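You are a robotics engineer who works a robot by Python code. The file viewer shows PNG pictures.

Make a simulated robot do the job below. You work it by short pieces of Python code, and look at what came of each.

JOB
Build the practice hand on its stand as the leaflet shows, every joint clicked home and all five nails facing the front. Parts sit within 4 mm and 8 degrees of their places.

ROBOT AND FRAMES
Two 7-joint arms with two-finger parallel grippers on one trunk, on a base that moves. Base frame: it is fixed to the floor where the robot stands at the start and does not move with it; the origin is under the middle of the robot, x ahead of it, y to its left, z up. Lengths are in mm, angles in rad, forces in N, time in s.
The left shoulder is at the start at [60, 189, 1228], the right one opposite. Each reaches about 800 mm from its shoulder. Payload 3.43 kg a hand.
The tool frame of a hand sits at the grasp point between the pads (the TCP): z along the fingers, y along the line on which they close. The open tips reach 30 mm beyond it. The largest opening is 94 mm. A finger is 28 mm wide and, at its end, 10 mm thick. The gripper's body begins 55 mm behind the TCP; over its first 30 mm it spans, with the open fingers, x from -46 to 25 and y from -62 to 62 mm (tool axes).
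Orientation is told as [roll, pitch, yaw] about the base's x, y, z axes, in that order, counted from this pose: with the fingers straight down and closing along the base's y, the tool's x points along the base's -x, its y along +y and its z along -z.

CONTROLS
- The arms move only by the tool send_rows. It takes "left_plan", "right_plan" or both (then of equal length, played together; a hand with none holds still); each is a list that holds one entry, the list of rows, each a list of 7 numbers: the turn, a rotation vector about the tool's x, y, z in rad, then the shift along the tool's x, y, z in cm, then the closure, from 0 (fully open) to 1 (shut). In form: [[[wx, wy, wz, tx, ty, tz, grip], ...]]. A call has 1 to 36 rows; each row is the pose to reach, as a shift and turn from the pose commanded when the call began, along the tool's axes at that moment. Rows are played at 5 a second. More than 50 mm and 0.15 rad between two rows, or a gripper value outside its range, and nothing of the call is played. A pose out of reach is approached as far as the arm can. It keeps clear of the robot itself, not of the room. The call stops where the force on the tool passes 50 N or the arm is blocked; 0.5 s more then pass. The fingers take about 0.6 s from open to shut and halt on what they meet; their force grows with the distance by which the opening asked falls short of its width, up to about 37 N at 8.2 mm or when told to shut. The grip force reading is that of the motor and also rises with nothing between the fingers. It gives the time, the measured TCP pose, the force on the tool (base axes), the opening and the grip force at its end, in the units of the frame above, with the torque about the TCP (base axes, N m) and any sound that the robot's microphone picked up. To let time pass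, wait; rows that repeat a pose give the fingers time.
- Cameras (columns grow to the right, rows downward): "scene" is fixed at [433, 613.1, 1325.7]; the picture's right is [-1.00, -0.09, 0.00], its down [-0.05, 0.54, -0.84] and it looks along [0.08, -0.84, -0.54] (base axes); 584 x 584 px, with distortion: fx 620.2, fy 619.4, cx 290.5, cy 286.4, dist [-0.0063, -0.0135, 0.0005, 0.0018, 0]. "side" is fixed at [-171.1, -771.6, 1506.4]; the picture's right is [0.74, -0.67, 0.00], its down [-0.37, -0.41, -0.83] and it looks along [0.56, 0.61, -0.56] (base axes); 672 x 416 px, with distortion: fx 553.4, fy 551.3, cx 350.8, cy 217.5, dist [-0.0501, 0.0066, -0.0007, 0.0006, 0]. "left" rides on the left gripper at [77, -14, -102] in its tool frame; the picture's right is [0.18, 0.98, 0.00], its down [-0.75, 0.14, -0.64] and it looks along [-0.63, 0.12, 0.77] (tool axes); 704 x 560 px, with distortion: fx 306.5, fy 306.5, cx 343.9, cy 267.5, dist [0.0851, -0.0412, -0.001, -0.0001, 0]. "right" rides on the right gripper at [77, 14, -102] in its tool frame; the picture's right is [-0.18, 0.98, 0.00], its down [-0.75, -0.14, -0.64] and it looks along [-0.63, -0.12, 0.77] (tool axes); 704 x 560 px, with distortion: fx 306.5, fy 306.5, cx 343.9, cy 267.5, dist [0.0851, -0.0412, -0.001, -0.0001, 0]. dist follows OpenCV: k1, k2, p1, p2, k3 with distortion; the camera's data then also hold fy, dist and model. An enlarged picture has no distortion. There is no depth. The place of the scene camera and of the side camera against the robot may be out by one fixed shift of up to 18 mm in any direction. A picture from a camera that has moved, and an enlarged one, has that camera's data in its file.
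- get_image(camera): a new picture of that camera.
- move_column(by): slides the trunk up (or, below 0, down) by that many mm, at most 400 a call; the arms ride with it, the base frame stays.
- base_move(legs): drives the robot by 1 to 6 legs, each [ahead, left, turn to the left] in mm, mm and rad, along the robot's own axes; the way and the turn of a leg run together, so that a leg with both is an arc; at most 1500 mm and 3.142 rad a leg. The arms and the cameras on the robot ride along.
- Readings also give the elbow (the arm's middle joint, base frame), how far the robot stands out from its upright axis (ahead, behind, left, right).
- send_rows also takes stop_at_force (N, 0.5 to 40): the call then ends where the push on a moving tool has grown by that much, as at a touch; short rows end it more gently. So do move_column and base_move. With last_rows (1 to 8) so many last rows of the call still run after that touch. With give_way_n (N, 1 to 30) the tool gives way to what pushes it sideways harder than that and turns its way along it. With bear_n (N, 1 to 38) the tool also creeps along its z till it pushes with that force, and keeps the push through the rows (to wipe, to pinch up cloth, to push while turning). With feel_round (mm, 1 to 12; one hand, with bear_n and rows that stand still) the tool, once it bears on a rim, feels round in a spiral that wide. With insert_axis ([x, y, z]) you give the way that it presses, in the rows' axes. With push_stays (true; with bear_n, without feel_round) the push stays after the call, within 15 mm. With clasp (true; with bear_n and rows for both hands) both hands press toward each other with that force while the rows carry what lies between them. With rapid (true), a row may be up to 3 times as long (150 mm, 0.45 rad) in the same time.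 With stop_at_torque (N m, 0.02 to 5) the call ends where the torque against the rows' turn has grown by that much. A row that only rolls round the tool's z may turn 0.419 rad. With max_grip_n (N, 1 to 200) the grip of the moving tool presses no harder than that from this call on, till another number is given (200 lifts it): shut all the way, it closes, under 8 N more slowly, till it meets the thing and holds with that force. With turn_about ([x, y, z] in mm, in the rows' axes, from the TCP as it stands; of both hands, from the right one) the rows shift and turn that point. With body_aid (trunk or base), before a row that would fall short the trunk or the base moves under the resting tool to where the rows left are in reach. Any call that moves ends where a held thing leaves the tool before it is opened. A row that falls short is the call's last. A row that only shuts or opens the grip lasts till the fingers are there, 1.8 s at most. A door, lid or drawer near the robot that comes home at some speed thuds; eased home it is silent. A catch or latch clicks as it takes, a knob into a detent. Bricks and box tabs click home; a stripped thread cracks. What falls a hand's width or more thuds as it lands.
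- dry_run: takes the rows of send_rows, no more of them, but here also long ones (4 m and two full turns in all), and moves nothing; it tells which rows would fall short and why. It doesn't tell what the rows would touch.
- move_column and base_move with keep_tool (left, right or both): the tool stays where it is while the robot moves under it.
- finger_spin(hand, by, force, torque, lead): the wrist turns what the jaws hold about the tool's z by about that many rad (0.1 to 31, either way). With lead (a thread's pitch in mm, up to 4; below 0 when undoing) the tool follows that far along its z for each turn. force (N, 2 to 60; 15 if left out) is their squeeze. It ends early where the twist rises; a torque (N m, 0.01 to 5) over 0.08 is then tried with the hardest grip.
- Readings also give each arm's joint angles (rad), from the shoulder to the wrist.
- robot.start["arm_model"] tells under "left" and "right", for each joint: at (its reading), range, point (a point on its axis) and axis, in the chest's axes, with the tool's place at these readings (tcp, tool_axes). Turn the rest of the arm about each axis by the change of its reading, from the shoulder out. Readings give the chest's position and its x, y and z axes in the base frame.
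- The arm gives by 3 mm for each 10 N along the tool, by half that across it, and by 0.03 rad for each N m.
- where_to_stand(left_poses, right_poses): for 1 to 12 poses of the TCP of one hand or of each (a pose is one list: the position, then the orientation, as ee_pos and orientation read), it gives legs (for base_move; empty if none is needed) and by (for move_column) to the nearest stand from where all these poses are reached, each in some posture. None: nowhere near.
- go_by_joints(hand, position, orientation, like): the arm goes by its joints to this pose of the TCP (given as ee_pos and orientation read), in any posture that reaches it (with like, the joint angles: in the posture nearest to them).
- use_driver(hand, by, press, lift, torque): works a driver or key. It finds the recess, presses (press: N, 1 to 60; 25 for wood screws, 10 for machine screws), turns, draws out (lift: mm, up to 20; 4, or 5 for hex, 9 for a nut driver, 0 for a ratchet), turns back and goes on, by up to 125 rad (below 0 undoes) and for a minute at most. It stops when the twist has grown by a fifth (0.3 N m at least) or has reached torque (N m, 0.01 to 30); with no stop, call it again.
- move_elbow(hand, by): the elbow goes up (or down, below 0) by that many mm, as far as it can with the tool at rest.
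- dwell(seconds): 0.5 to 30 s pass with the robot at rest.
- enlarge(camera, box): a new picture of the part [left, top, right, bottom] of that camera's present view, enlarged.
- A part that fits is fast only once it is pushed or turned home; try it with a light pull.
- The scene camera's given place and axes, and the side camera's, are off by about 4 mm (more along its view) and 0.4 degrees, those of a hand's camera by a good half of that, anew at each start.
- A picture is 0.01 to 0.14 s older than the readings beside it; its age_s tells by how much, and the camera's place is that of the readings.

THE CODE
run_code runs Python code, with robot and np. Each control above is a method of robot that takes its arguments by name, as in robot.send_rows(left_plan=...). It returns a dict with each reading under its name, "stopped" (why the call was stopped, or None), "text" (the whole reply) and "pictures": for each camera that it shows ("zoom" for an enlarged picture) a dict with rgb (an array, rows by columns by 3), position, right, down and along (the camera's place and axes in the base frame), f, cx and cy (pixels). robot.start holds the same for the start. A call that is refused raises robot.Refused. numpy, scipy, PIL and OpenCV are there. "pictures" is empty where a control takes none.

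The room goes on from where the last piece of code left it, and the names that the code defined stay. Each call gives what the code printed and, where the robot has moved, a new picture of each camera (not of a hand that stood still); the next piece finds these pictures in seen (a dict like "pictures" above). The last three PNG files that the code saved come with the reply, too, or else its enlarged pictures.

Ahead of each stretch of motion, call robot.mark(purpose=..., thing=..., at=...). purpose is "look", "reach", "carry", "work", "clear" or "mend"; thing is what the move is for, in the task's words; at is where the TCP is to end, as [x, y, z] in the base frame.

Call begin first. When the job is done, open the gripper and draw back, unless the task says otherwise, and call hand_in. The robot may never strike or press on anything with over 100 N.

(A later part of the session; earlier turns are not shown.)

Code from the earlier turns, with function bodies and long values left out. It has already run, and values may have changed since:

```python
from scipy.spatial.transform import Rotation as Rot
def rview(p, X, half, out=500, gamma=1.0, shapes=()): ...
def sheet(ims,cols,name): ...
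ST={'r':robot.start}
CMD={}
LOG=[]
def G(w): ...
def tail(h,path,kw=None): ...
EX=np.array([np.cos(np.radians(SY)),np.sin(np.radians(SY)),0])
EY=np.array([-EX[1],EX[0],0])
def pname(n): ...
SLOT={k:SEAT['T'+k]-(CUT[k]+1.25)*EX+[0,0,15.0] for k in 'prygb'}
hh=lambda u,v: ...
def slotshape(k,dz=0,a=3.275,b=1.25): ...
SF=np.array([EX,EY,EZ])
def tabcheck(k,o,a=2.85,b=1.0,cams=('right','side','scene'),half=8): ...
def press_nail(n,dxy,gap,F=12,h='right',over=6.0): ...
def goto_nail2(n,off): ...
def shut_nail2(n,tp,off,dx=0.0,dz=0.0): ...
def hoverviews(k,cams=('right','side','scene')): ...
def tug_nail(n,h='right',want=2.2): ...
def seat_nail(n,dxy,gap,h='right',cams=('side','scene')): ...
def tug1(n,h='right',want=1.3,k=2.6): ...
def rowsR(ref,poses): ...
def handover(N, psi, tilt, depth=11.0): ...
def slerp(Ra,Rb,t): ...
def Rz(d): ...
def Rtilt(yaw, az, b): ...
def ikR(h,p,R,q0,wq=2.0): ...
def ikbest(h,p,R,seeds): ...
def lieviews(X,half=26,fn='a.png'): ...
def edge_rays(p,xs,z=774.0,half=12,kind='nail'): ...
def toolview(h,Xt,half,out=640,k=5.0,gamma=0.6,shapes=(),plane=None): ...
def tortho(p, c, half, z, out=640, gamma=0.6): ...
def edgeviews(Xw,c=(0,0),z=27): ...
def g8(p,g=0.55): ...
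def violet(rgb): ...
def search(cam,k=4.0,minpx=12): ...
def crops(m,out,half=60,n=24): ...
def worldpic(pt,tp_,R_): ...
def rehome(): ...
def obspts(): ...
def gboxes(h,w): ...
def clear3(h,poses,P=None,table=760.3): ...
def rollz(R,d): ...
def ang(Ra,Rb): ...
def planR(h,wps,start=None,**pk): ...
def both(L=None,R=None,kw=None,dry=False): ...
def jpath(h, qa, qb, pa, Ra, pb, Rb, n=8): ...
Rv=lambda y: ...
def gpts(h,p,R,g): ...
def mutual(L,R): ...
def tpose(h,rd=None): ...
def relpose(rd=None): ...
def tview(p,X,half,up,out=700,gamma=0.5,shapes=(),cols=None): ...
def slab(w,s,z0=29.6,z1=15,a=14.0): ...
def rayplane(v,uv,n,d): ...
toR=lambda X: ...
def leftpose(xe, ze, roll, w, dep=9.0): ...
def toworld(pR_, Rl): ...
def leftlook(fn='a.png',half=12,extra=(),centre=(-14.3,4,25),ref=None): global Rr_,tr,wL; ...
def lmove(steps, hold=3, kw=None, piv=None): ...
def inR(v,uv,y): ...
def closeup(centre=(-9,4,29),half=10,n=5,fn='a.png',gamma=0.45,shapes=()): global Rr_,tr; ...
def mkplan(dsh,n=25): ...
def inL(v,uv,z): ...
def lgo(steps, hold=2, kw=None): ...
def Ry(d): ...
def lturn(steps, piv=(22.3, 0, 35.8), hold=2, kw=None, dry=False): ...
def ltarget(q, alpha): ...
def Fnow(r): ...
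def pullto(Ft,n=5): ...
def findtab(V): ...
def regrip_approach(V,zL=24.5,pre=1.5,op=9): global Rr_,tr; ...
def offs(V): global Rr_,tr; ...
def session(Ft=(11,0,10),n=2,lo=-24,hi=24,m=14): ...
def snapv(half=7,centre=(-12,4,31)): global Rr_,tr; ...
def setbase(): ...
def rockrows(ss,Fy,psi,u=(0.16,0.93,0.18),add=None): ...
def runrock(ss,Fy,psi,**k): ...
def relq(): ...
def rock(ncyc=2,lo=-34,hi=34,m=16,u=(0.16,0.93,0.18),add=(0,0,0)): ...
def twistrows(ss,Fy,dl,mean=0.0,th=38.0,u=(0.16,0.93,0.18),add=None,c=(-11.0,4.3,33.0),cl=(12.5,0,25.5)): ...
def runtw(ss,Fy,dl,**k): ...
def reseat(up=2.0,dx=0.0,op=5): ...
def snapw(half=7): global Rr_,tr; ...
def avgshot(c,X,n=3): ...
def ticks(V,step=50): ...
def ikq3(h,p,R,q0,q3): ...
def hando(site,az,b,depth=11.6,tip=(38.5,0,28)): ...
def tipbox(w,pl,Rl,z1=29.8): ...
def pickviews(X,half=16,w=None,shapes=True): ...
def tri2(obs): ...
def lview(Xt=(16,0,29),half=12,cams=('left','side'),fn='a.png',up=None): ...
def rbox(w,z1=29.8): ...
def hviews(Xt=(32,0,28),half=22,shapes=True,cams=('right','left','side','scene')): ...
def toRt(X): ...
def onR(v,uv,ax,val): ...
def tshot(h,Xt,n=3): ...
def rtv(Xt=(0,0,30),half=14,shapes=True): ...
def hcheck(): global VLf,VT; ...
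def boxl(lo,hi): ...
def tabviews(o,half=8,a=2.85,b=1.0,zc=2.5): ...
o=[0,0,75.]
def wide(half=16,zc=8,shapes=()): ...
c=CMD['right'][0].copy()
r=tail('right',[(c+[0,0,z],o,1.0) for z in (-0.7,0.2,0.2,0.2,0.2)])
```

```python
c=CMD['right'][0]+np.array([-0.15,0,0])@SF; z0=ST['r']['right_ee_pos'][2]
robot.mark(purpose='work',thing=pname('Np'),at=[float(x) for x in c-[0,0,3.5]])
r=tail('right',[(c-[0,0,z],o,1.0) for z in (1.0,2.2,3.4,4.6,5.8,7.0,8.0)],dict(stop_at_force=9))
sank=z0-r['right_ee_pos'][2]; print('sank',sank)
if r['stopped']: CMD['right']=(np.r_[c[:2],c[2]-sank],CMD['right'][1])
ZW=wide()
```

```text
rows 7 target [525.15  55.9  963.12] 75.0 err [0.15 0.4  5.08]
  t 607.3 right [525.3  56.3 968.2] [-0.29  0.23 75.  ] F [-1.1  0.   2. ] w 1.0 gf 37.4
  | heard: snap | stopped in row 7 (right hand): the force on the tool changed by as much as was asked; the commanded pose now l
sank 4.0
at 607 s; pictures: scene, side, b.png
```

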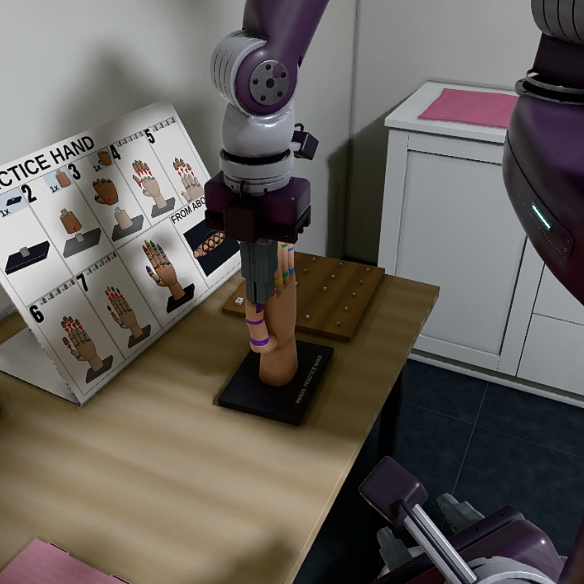

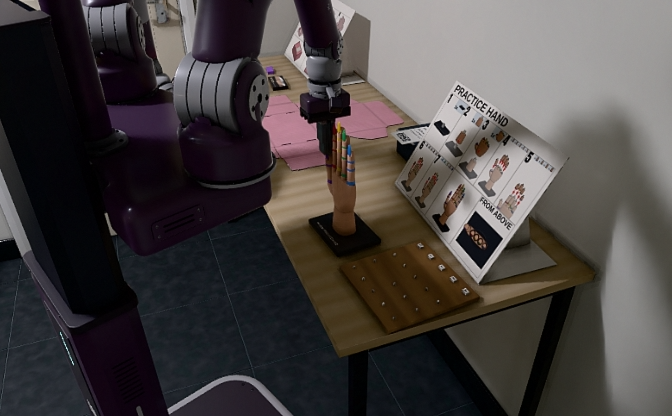

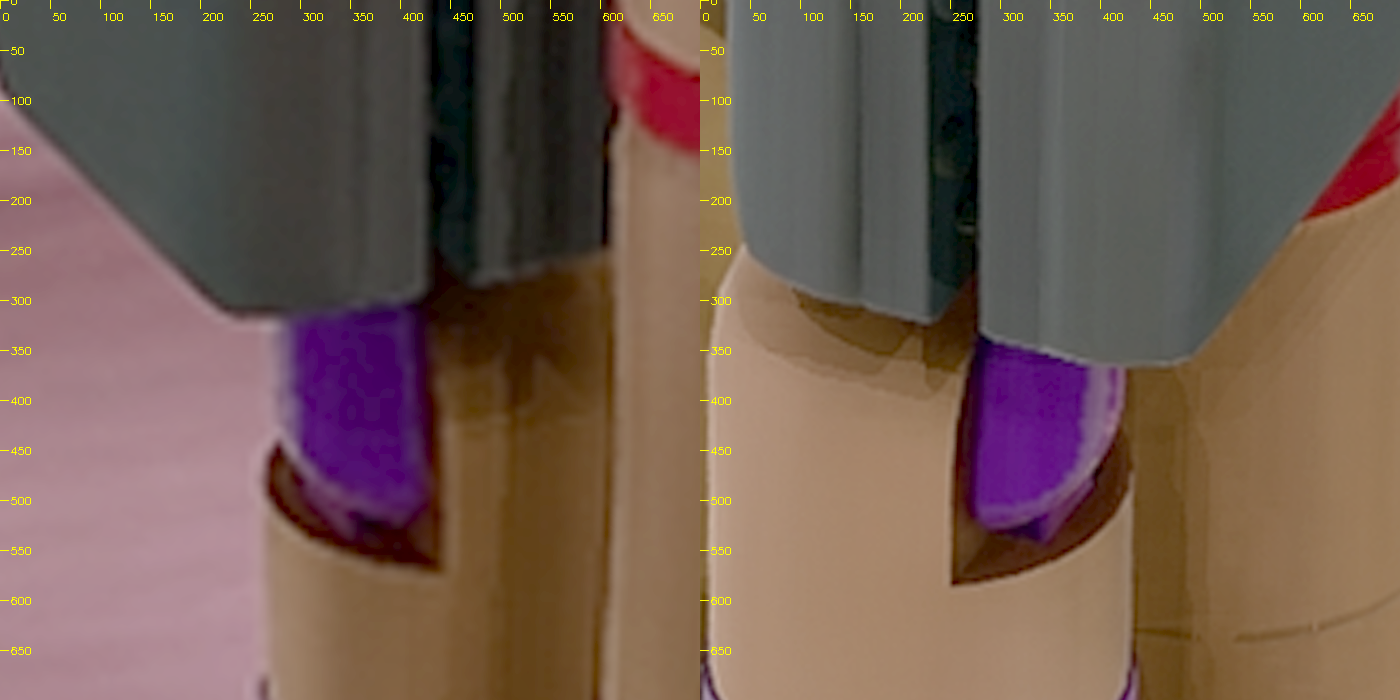

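```python
c=CMD['right'][0].copy()
robot.mark(purpose='work',thing=pname('Np'),at=[float(x) for x in c+[0,0,0.8]])
r=tail('right',[(c+[0,0,0.8],o,1.0)]*4); print(r.get('right_mean force'))
ZW=wide()
```

```text
rows 4 target [525.15  55.9  967.92] 75.0 err [0.35 0.4  0.28]
  t 608.7 right [525.5  56.3 968.2] [-0.29  0.23 75.  ] F [-1.6  0.4  0.9] w 1.0 gf 36.8
[-0.77, 0.03, 0.35]
at 609 s; pictures: scene, side, b.png
```

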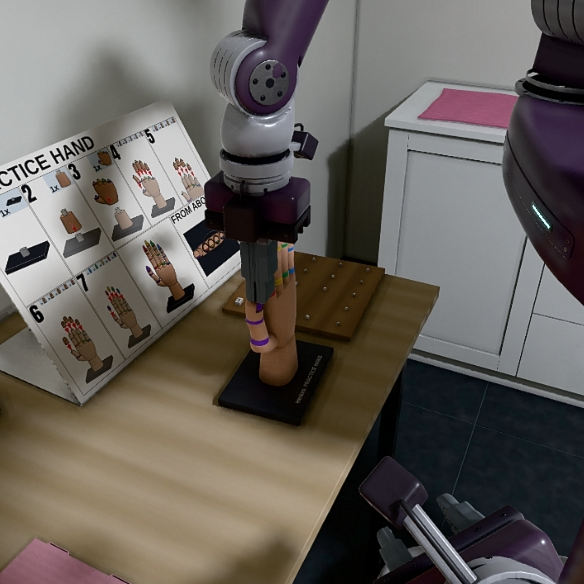

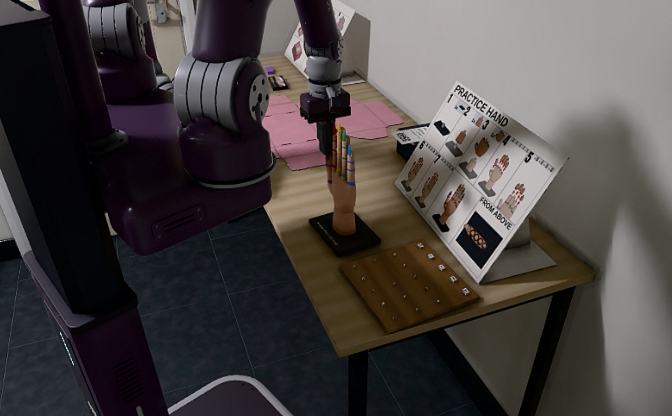

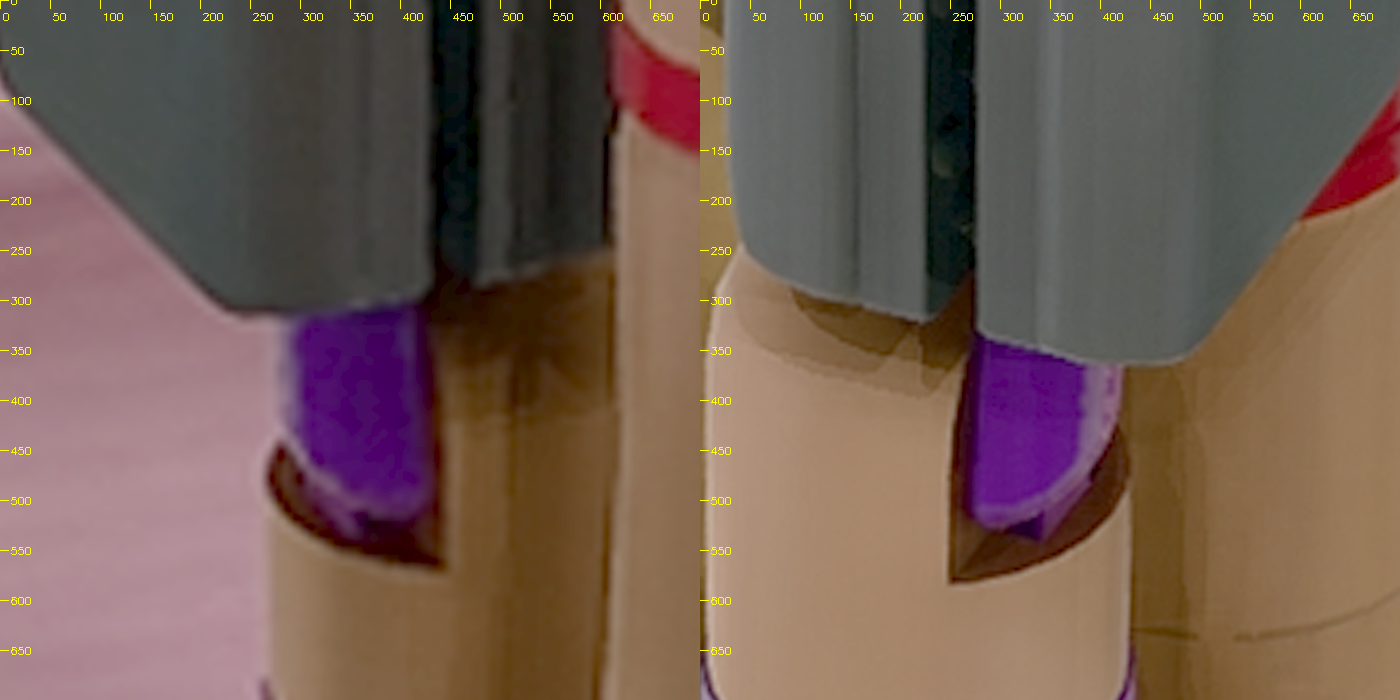

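```python
c=CMD['right'][0].copy()
r=tail('right',[(c+[0,0,0.55],o,1.0)]*4); print(r.get('right_mean force'))
ZW=wide()
```

```text
rows 4 target [525.15  55.9  968.47] 75.0 err [ 0.05  0.4  -0.27]
  t 609.5 right [525.2  56.3 968.2] [-0.29  0.23 75.  ] F [-0.5  0.5  1.9] w 1.0 gf 36.6
[-0.57, 0.55, 2.13]
at 610 s; pictures: scene, side, b.png
```

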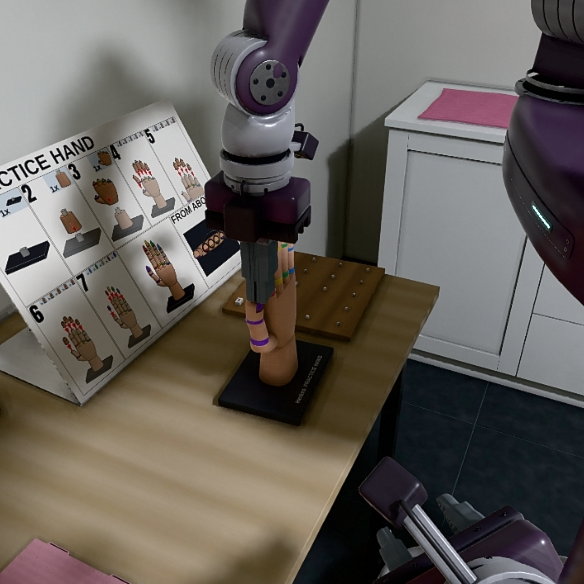

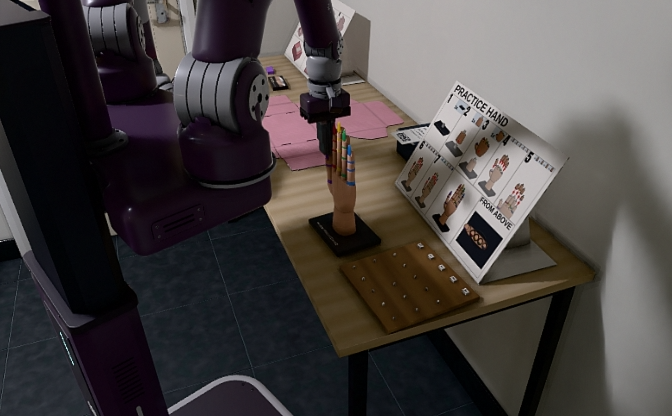

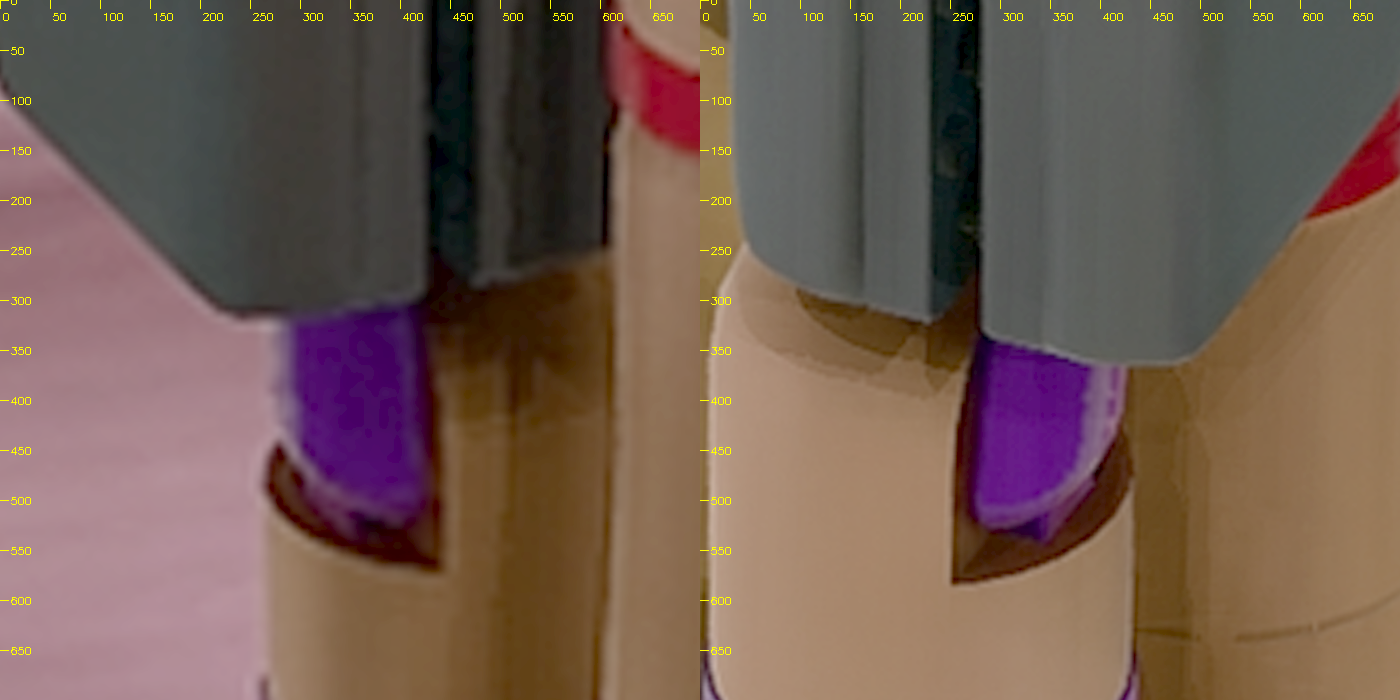

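```python
c=CMD['right'][0].copy()
r=tail('right',[(c+[0,0,z],o,1.0) for z in np.arange(0.2,2.3,0.25)],dict(stop_at_force=3.0)); print(r.get('right_mean force'),r['stopped'])
if r['stopped']: CMD['right']=(np.r_[c[:2],r['right_ee_pos'][2]],CMD['right'][1])
ZW=wide()
```

```text
rows 9 target [525.15  55.9  970.67] 75.0 err [0.05 0.2  0.83]
  t 612.2 right [525.2  56.1 971.5] [-0.4   0.23 75.  ] F [ 0.7 -0.1 -0.3] w 1.1 gf 36.9
  | heard: pop
None None
at 612 s; pictures: scene, side, b.png
```

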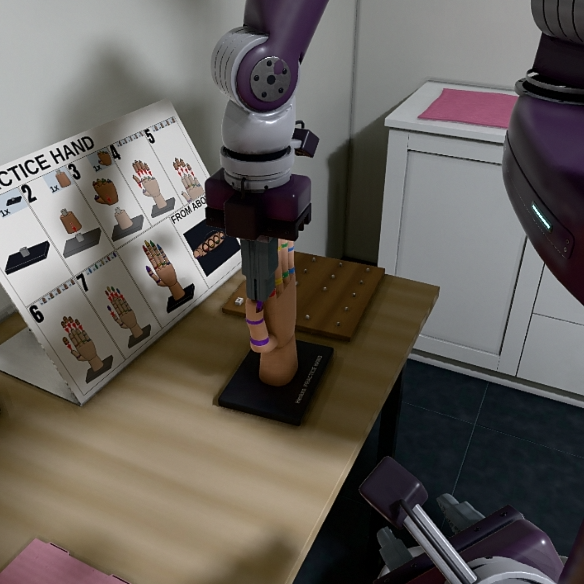

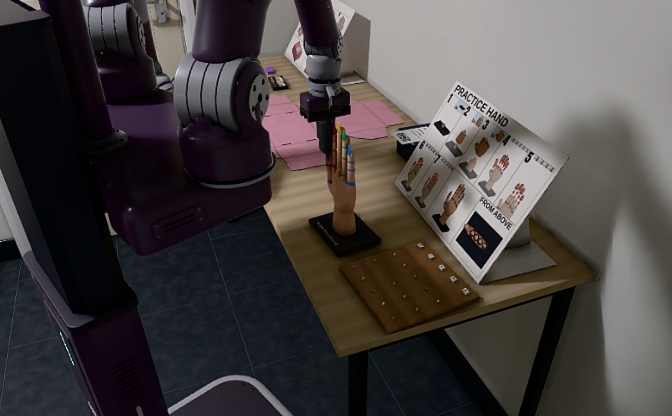

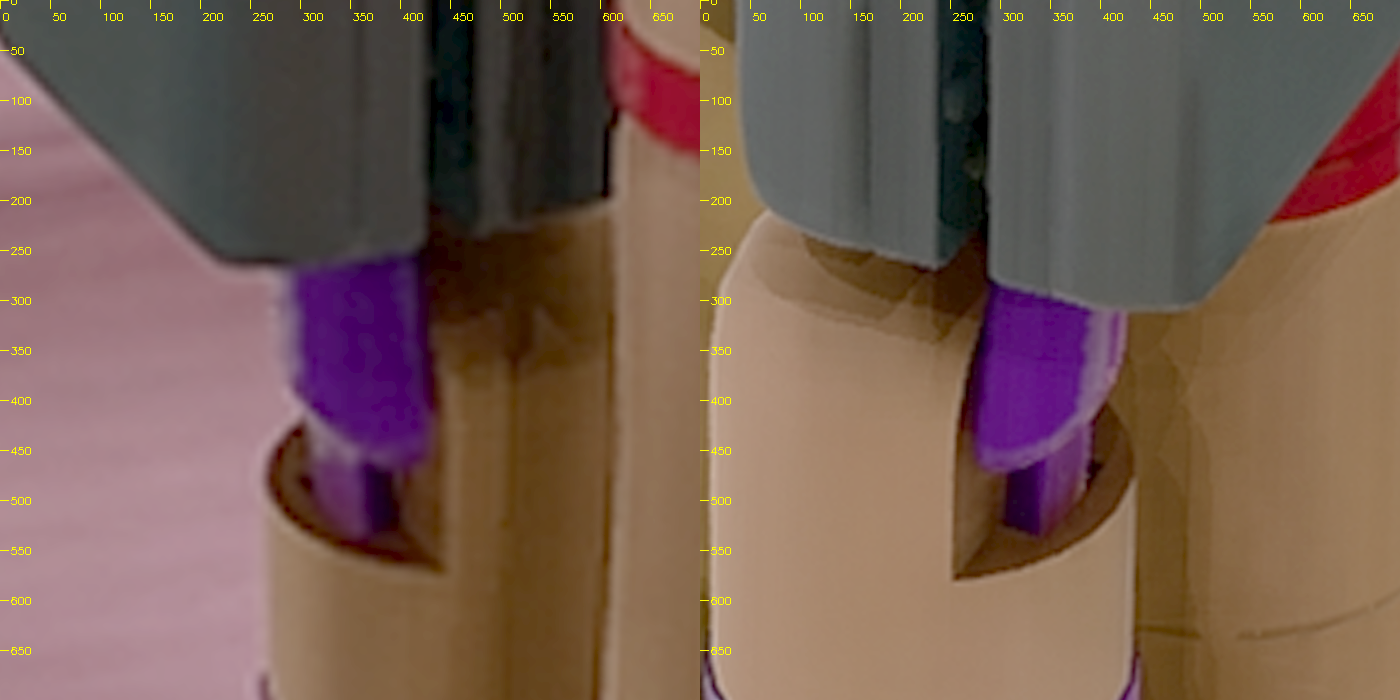

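```python
c=CMD['right'][0].copy(); z0=ST['r']['right_ee_pos'][2]
robot.mark(purpose='work',thing=pname('Np'),at=[float(x) for x in c-[0,0,3.3]])
r=tail('right',[(c-[0,0,z],o,1.0) for z in (1.0,2.2,3.4,4.6,5.8,7.0,8.0,9.0)],dict(stop_at_force=12))
sank=z0-r['right_ee_pos'][2]; print('sank',sank)
if r['stopped']: CMD['right']=(np.r_[c[:2],c[2]-sank],CMD['right'][1])
ZW=wide()
Z=[rview(avgshot('side',SLOT[k_]+[0,0,3],3),SLOT[k_]+[0,0,3],10,290,gamma=0.55,shapes=[slotshape(k_)]) for k_ in 'prygb']; sheet(Z,5,'a.png')
```

```text
rows 8 target [525.15  55.9  961.67] 75.0 err [0.25 0.4  6.83]
  t 614.4 right [525.4  56.3 968.5] [-0.29  0.29 75.  ] F [-2.1 -0.8  2.8] w 1.0 gf 36.8
  | heard: snap | stopped in row 8 (right hand): the force on the tool changed by as much as was asked; the commanded pose now l
sank 3.0
at 614 s; pictures: scene, side, b.png, a.png
```

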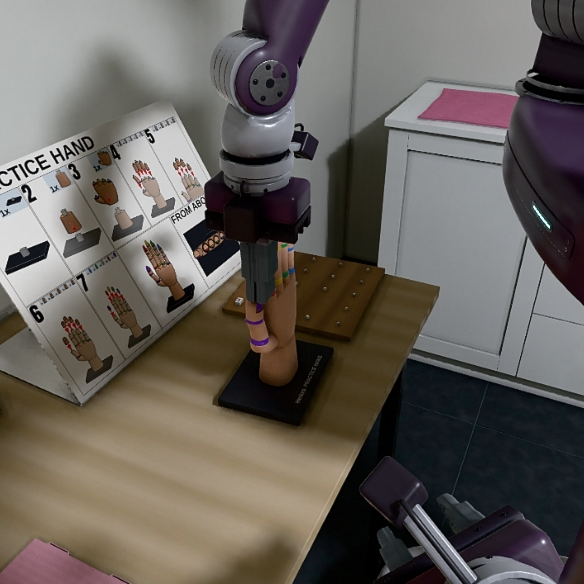

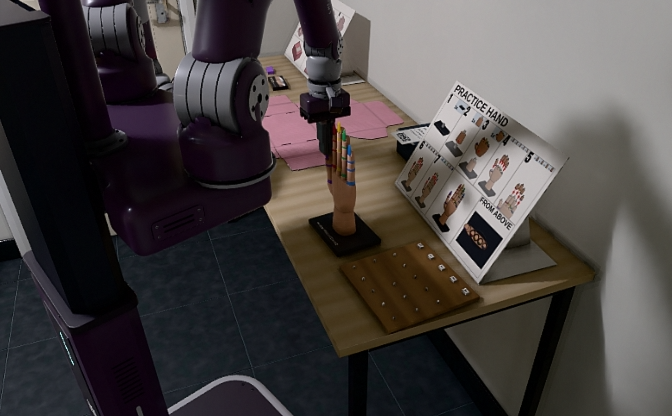

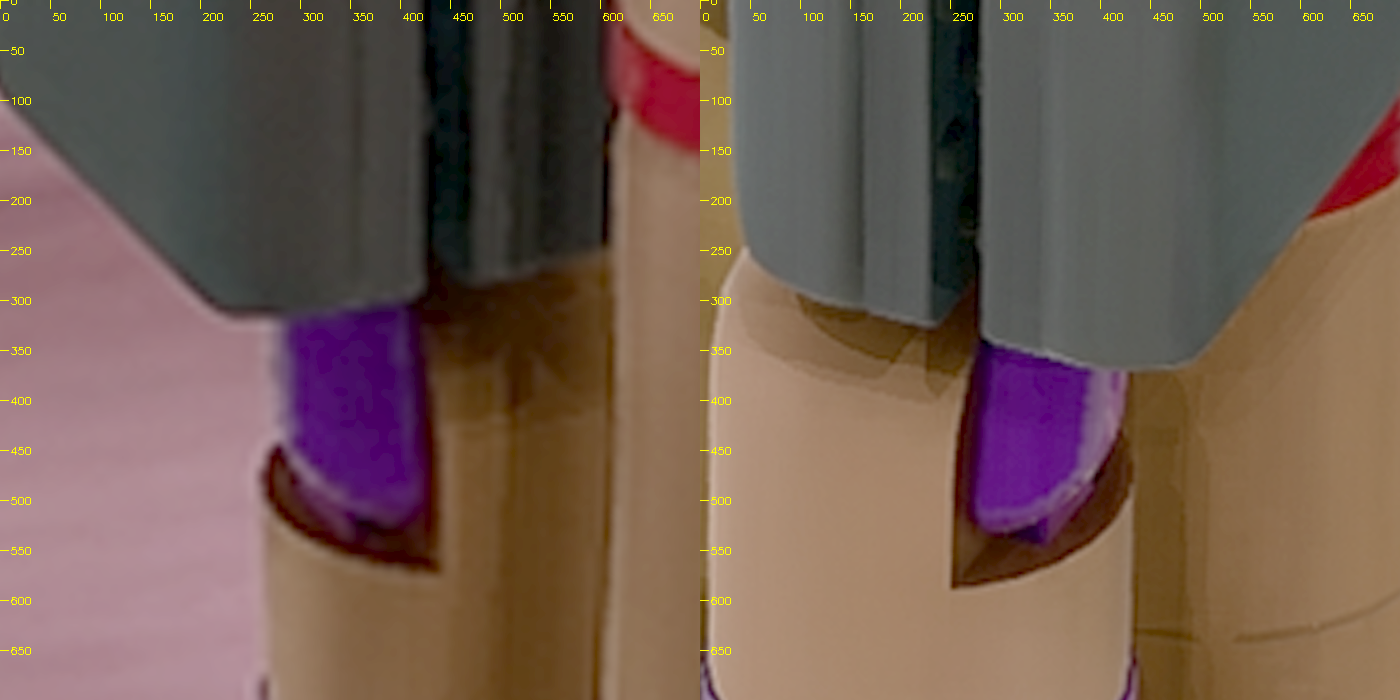

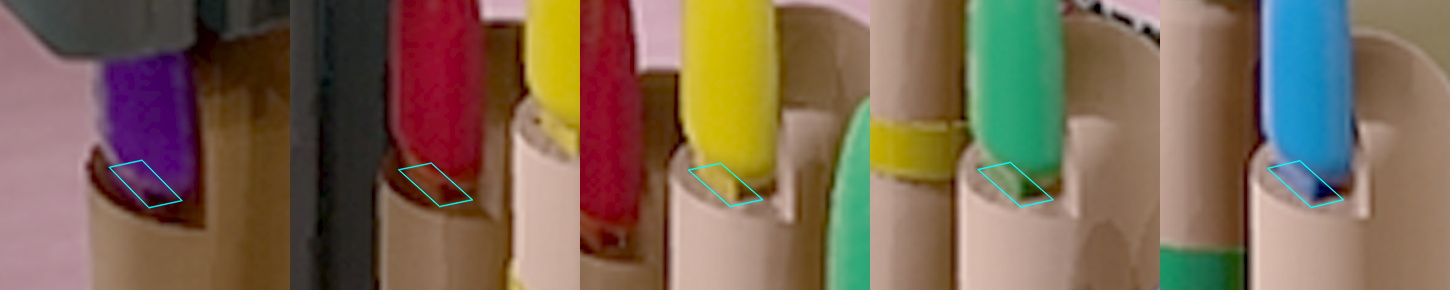

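```python
c=CMD['right'][0].copy()
robot.mark(purpose='work',thing=pname('Np'),at=[float(x) for x in c+[0,0,1.1]])
r=tail('right',[(c+[-0.2,-0.1,1.1],o,1.0)]*4); print(r.get('right_mean force'))
ZW=wide()
```

```text
rows 4 target [524.95  55.8  968.77] 75.0 err [ 0.15  0.7  -0.17]
  t 615.2 right [525.1  56.5 968.6] [-0.23  0.29 75.  ] F [-1.  -1.3 -0.1] w 1.0 gf 36.9
[-0.59, -2.0, 0.06]
at 615 s; pictures: scene, side, b.png
```

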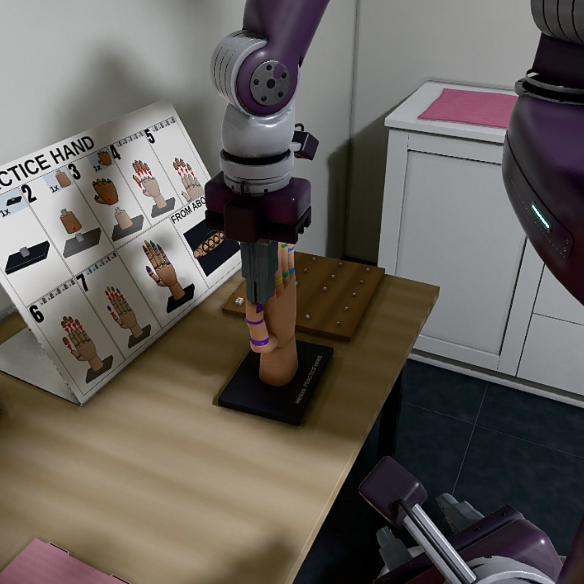

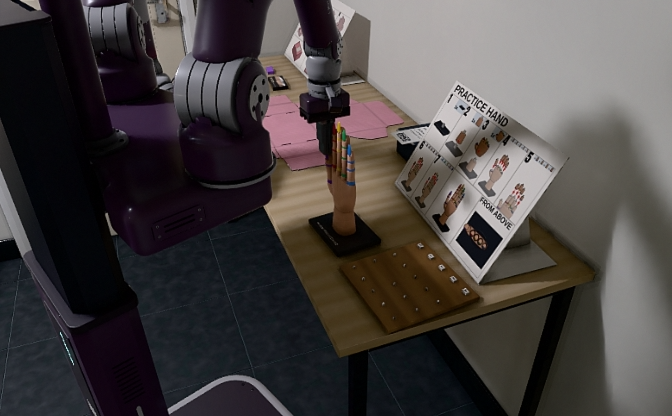

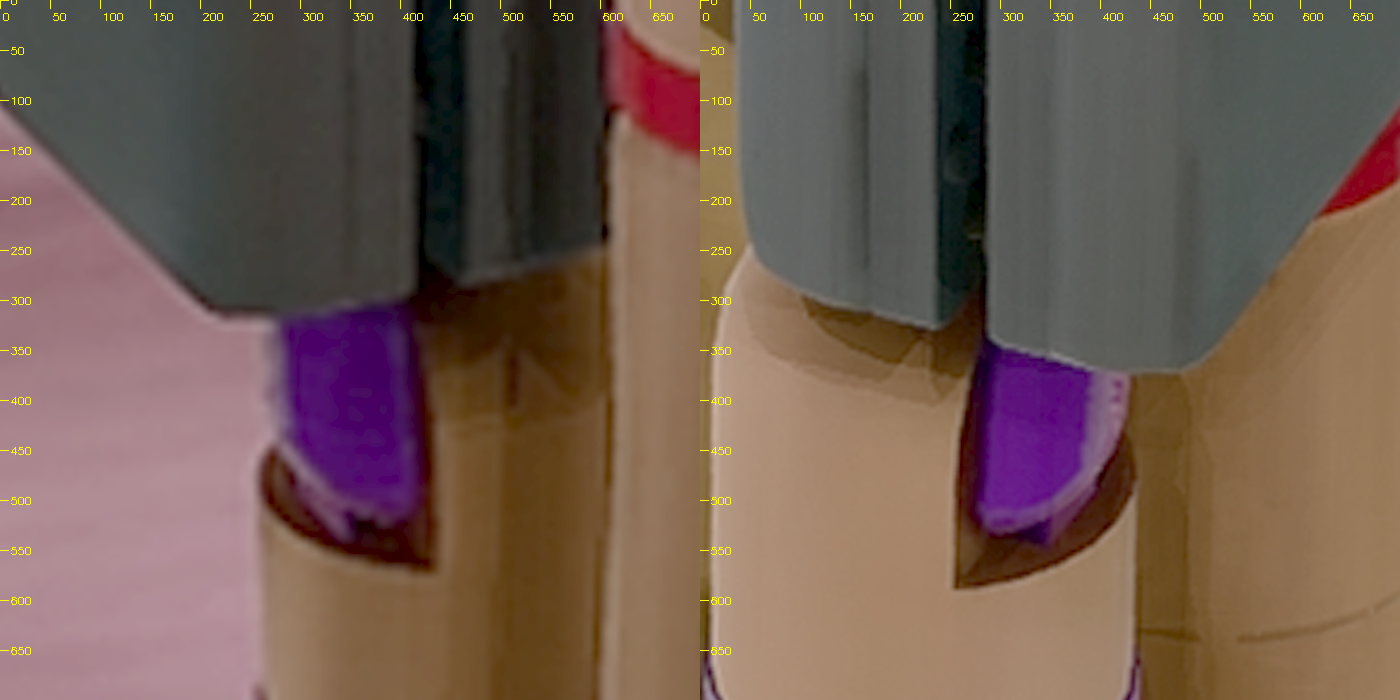

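```python
c=CMD['right'][0].copy()
r=tail('right',[(c+[0,-0.25,0.4],o,1.0)]*4); print(r.get('right_mean force'))
ZW=wide()
```

```text
rows 4 target [524.95  55.55 969.17] 75.0 err [ 0.25  0.35 -0.37]
  t 616.1 right [525.2  55.9 968.8] [-0.06  0.   75.  ] F [ 0.4 -1.1 -0.2] w 1.0 gf 37.3
[-0.1, -1.14, 0.39]
at 616 s; pictures: scene, side, b.png
```

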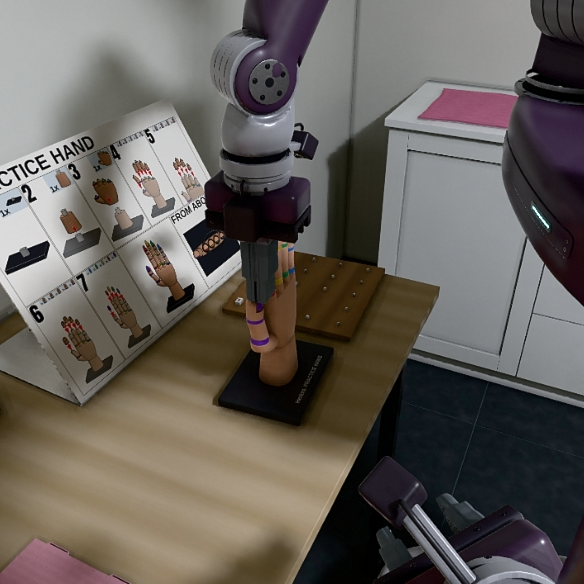

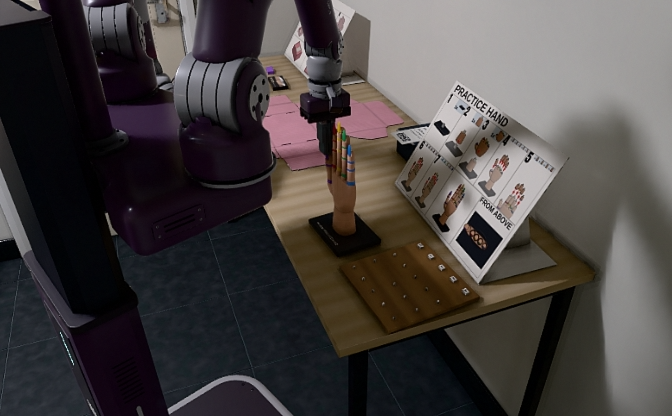

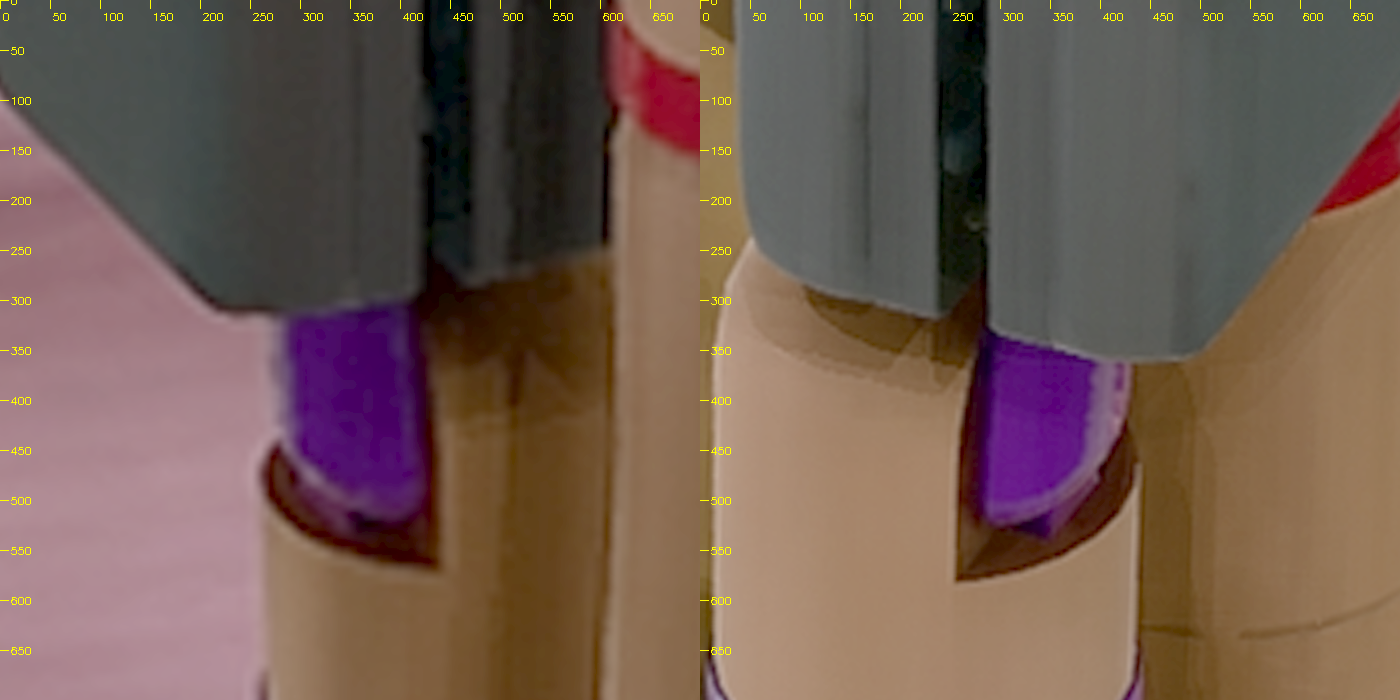

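```python
c=CMD['right'][0].copy()
r=tail('right',[(c+[0,-0.1,0.45],o,1.0)]*4); print(r.get('right_mean force'))
ZW=wide()
```

```text
rows 4 target [524.95  55.45 969.62] 75.0 err [ 0.25  0.45 -0.82]
  t 617.0 right [525.2  55.9 968.8] [-0.06  0.   75.  ] F [-0.8 -0.3  0.1] w 1.0 gf 36.9
[0.14, -1.07, 0.08]
at 617 s; pictures: scene, side, b.png
```

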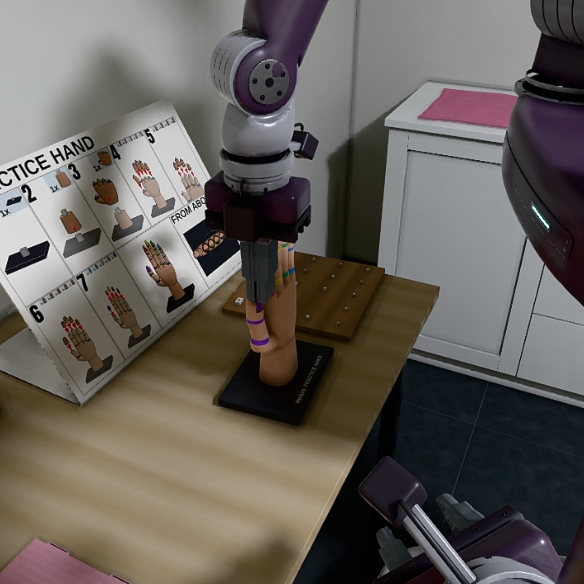

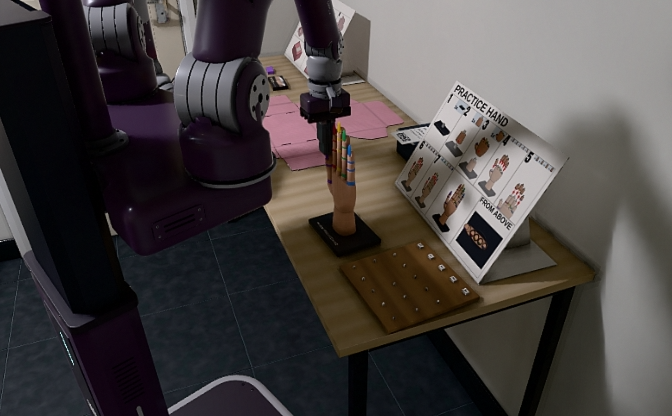

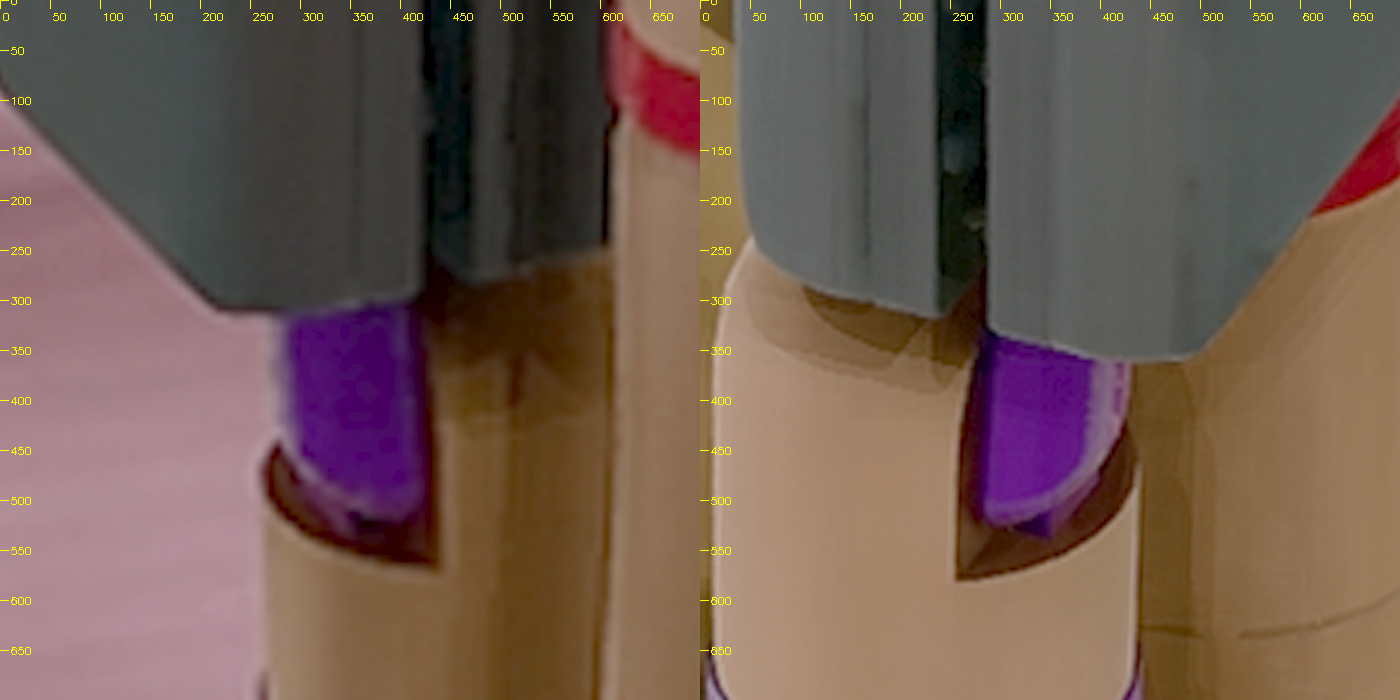

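```python
c=CMD['right'][0].copy()
r=tail('right',[(c+[0,0,0.5],o,1.0)]*4); print(r.get('right_mean force'))
ZW=wide()
```

```text
rows 4 target [524.95  55.45 970.12] 75.0 err [-0.65 -1.35 -0.52]
  t 618.6 right [524.3  54.1 969.6] [-0.06 -0.11 75.  ] F [-0.1  0.6  1.3] w 1.0 gf 37.2
  | heard: pop
[-0.01, -0.05, 0.22]
at 619 s; pictures: scene, side, b.png
```

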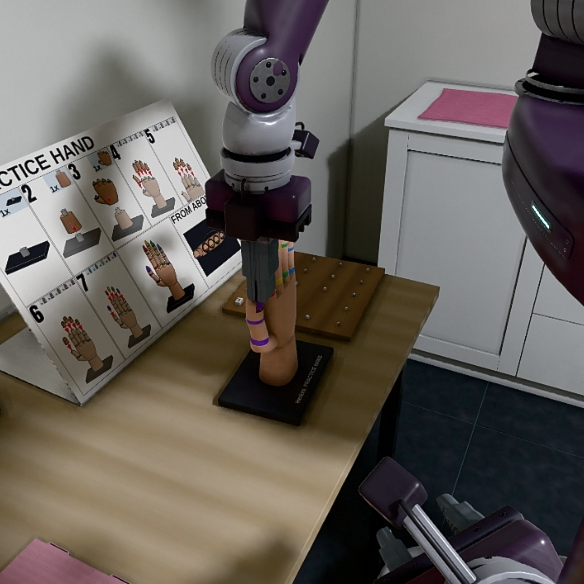

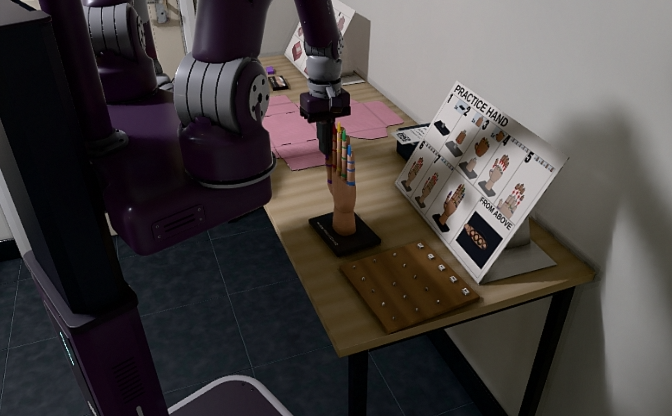

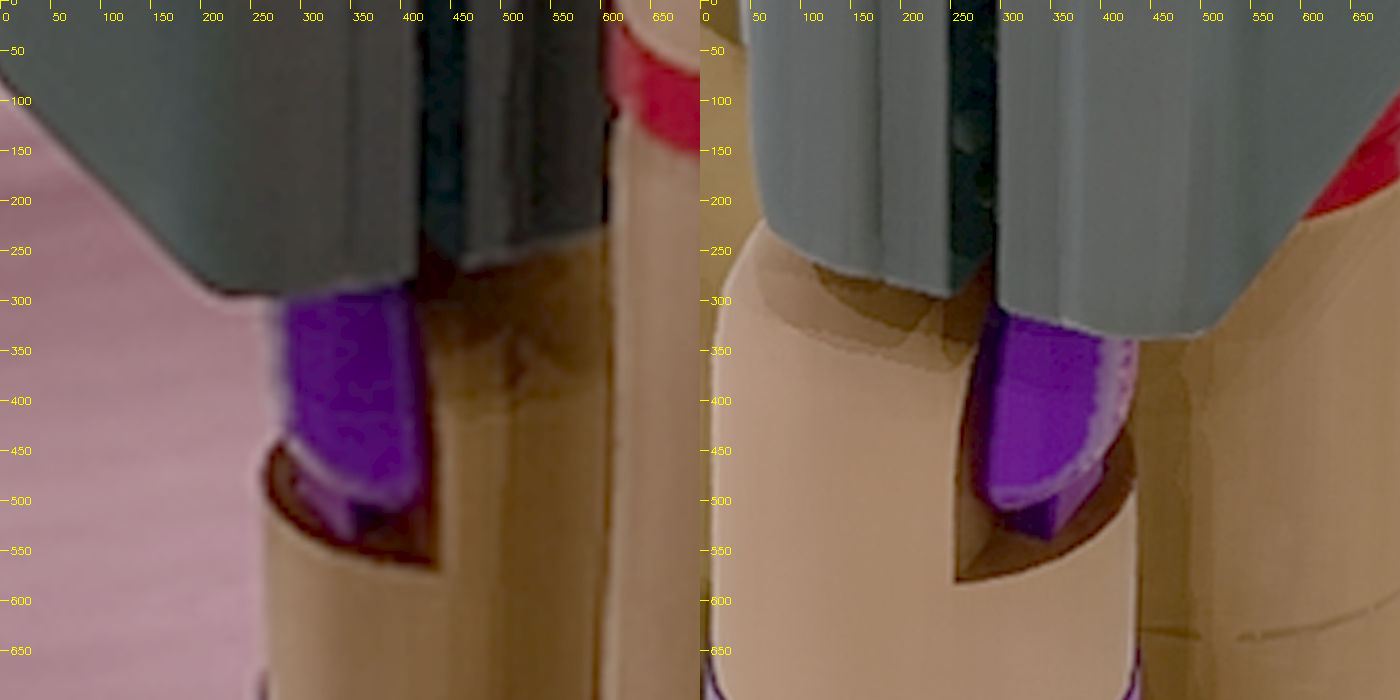

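```python
for l in LOG:
    if 233<l['time']<286 and l.get('right_mean force') is not None: print(l['time'],l['right_mean force'])
c,Rc=CMD['right']; piv=c+2.6*EX-[0,0,52.3]
def tilted(th,dz):
    Q=Rot.from_rotvec(EY*np.radians(th)).as_matrix(); return (piv+Q@(c-piv)+[0,0,dz],Q@Rc,1.0)
path=[tilted(0.8,1.5),tilted(2.6,3.6),tilted(4.2,5.4),tilted(4.2,5.6)]
print(clear3('right',path+[tilted(4.2,-1)]))
robot.mark(purpose='mend',thing=pname('Np'),at=[float(x) for x in path[-1][0]])
r=both(None,path)
Z=tabviews([0,0,1.6])
```

```text
234.3 [-1.62, 0.71, 2.7]
235.0 [-1.41, -0.24, -0.61]
235.6 [-0.21, -0.4, -0.01]
250.0 [-0.49, 0.09, -0.61]
250.7 [0.01, 0.34, -3.25]
251.6 [0.25, -0.08, -0.75]
264.8 [-0.3, -0.84, -0.31]
266.1 [-0.14, -0.1, 0.23]
269.7 [-0.5, 0.45, -0.99]
270.6 [-0.87, 0.0, -0.45]
285.1 [0.54, 0.3, -2.86]
{'tip': (2.5, 4, ''), 'fing': (11.4, 4, ''), 'body': (6.6, 4, ''), 'box': (54.0, 4, ''), 'wrist': (42.5, 4, ''), 'cam': (7.4, 4, '')}
right rows 4 err [ 0.44  0.65 -0.07] rot 0.06
  t 619.8 right [529.1  55.1 975.7] [ 4.18  0.06 75.  ] F [-0.6 -0.6  0.6] w 0.4 gf 36.3
at 620 s; pictures: scene, right, side, a.png
```

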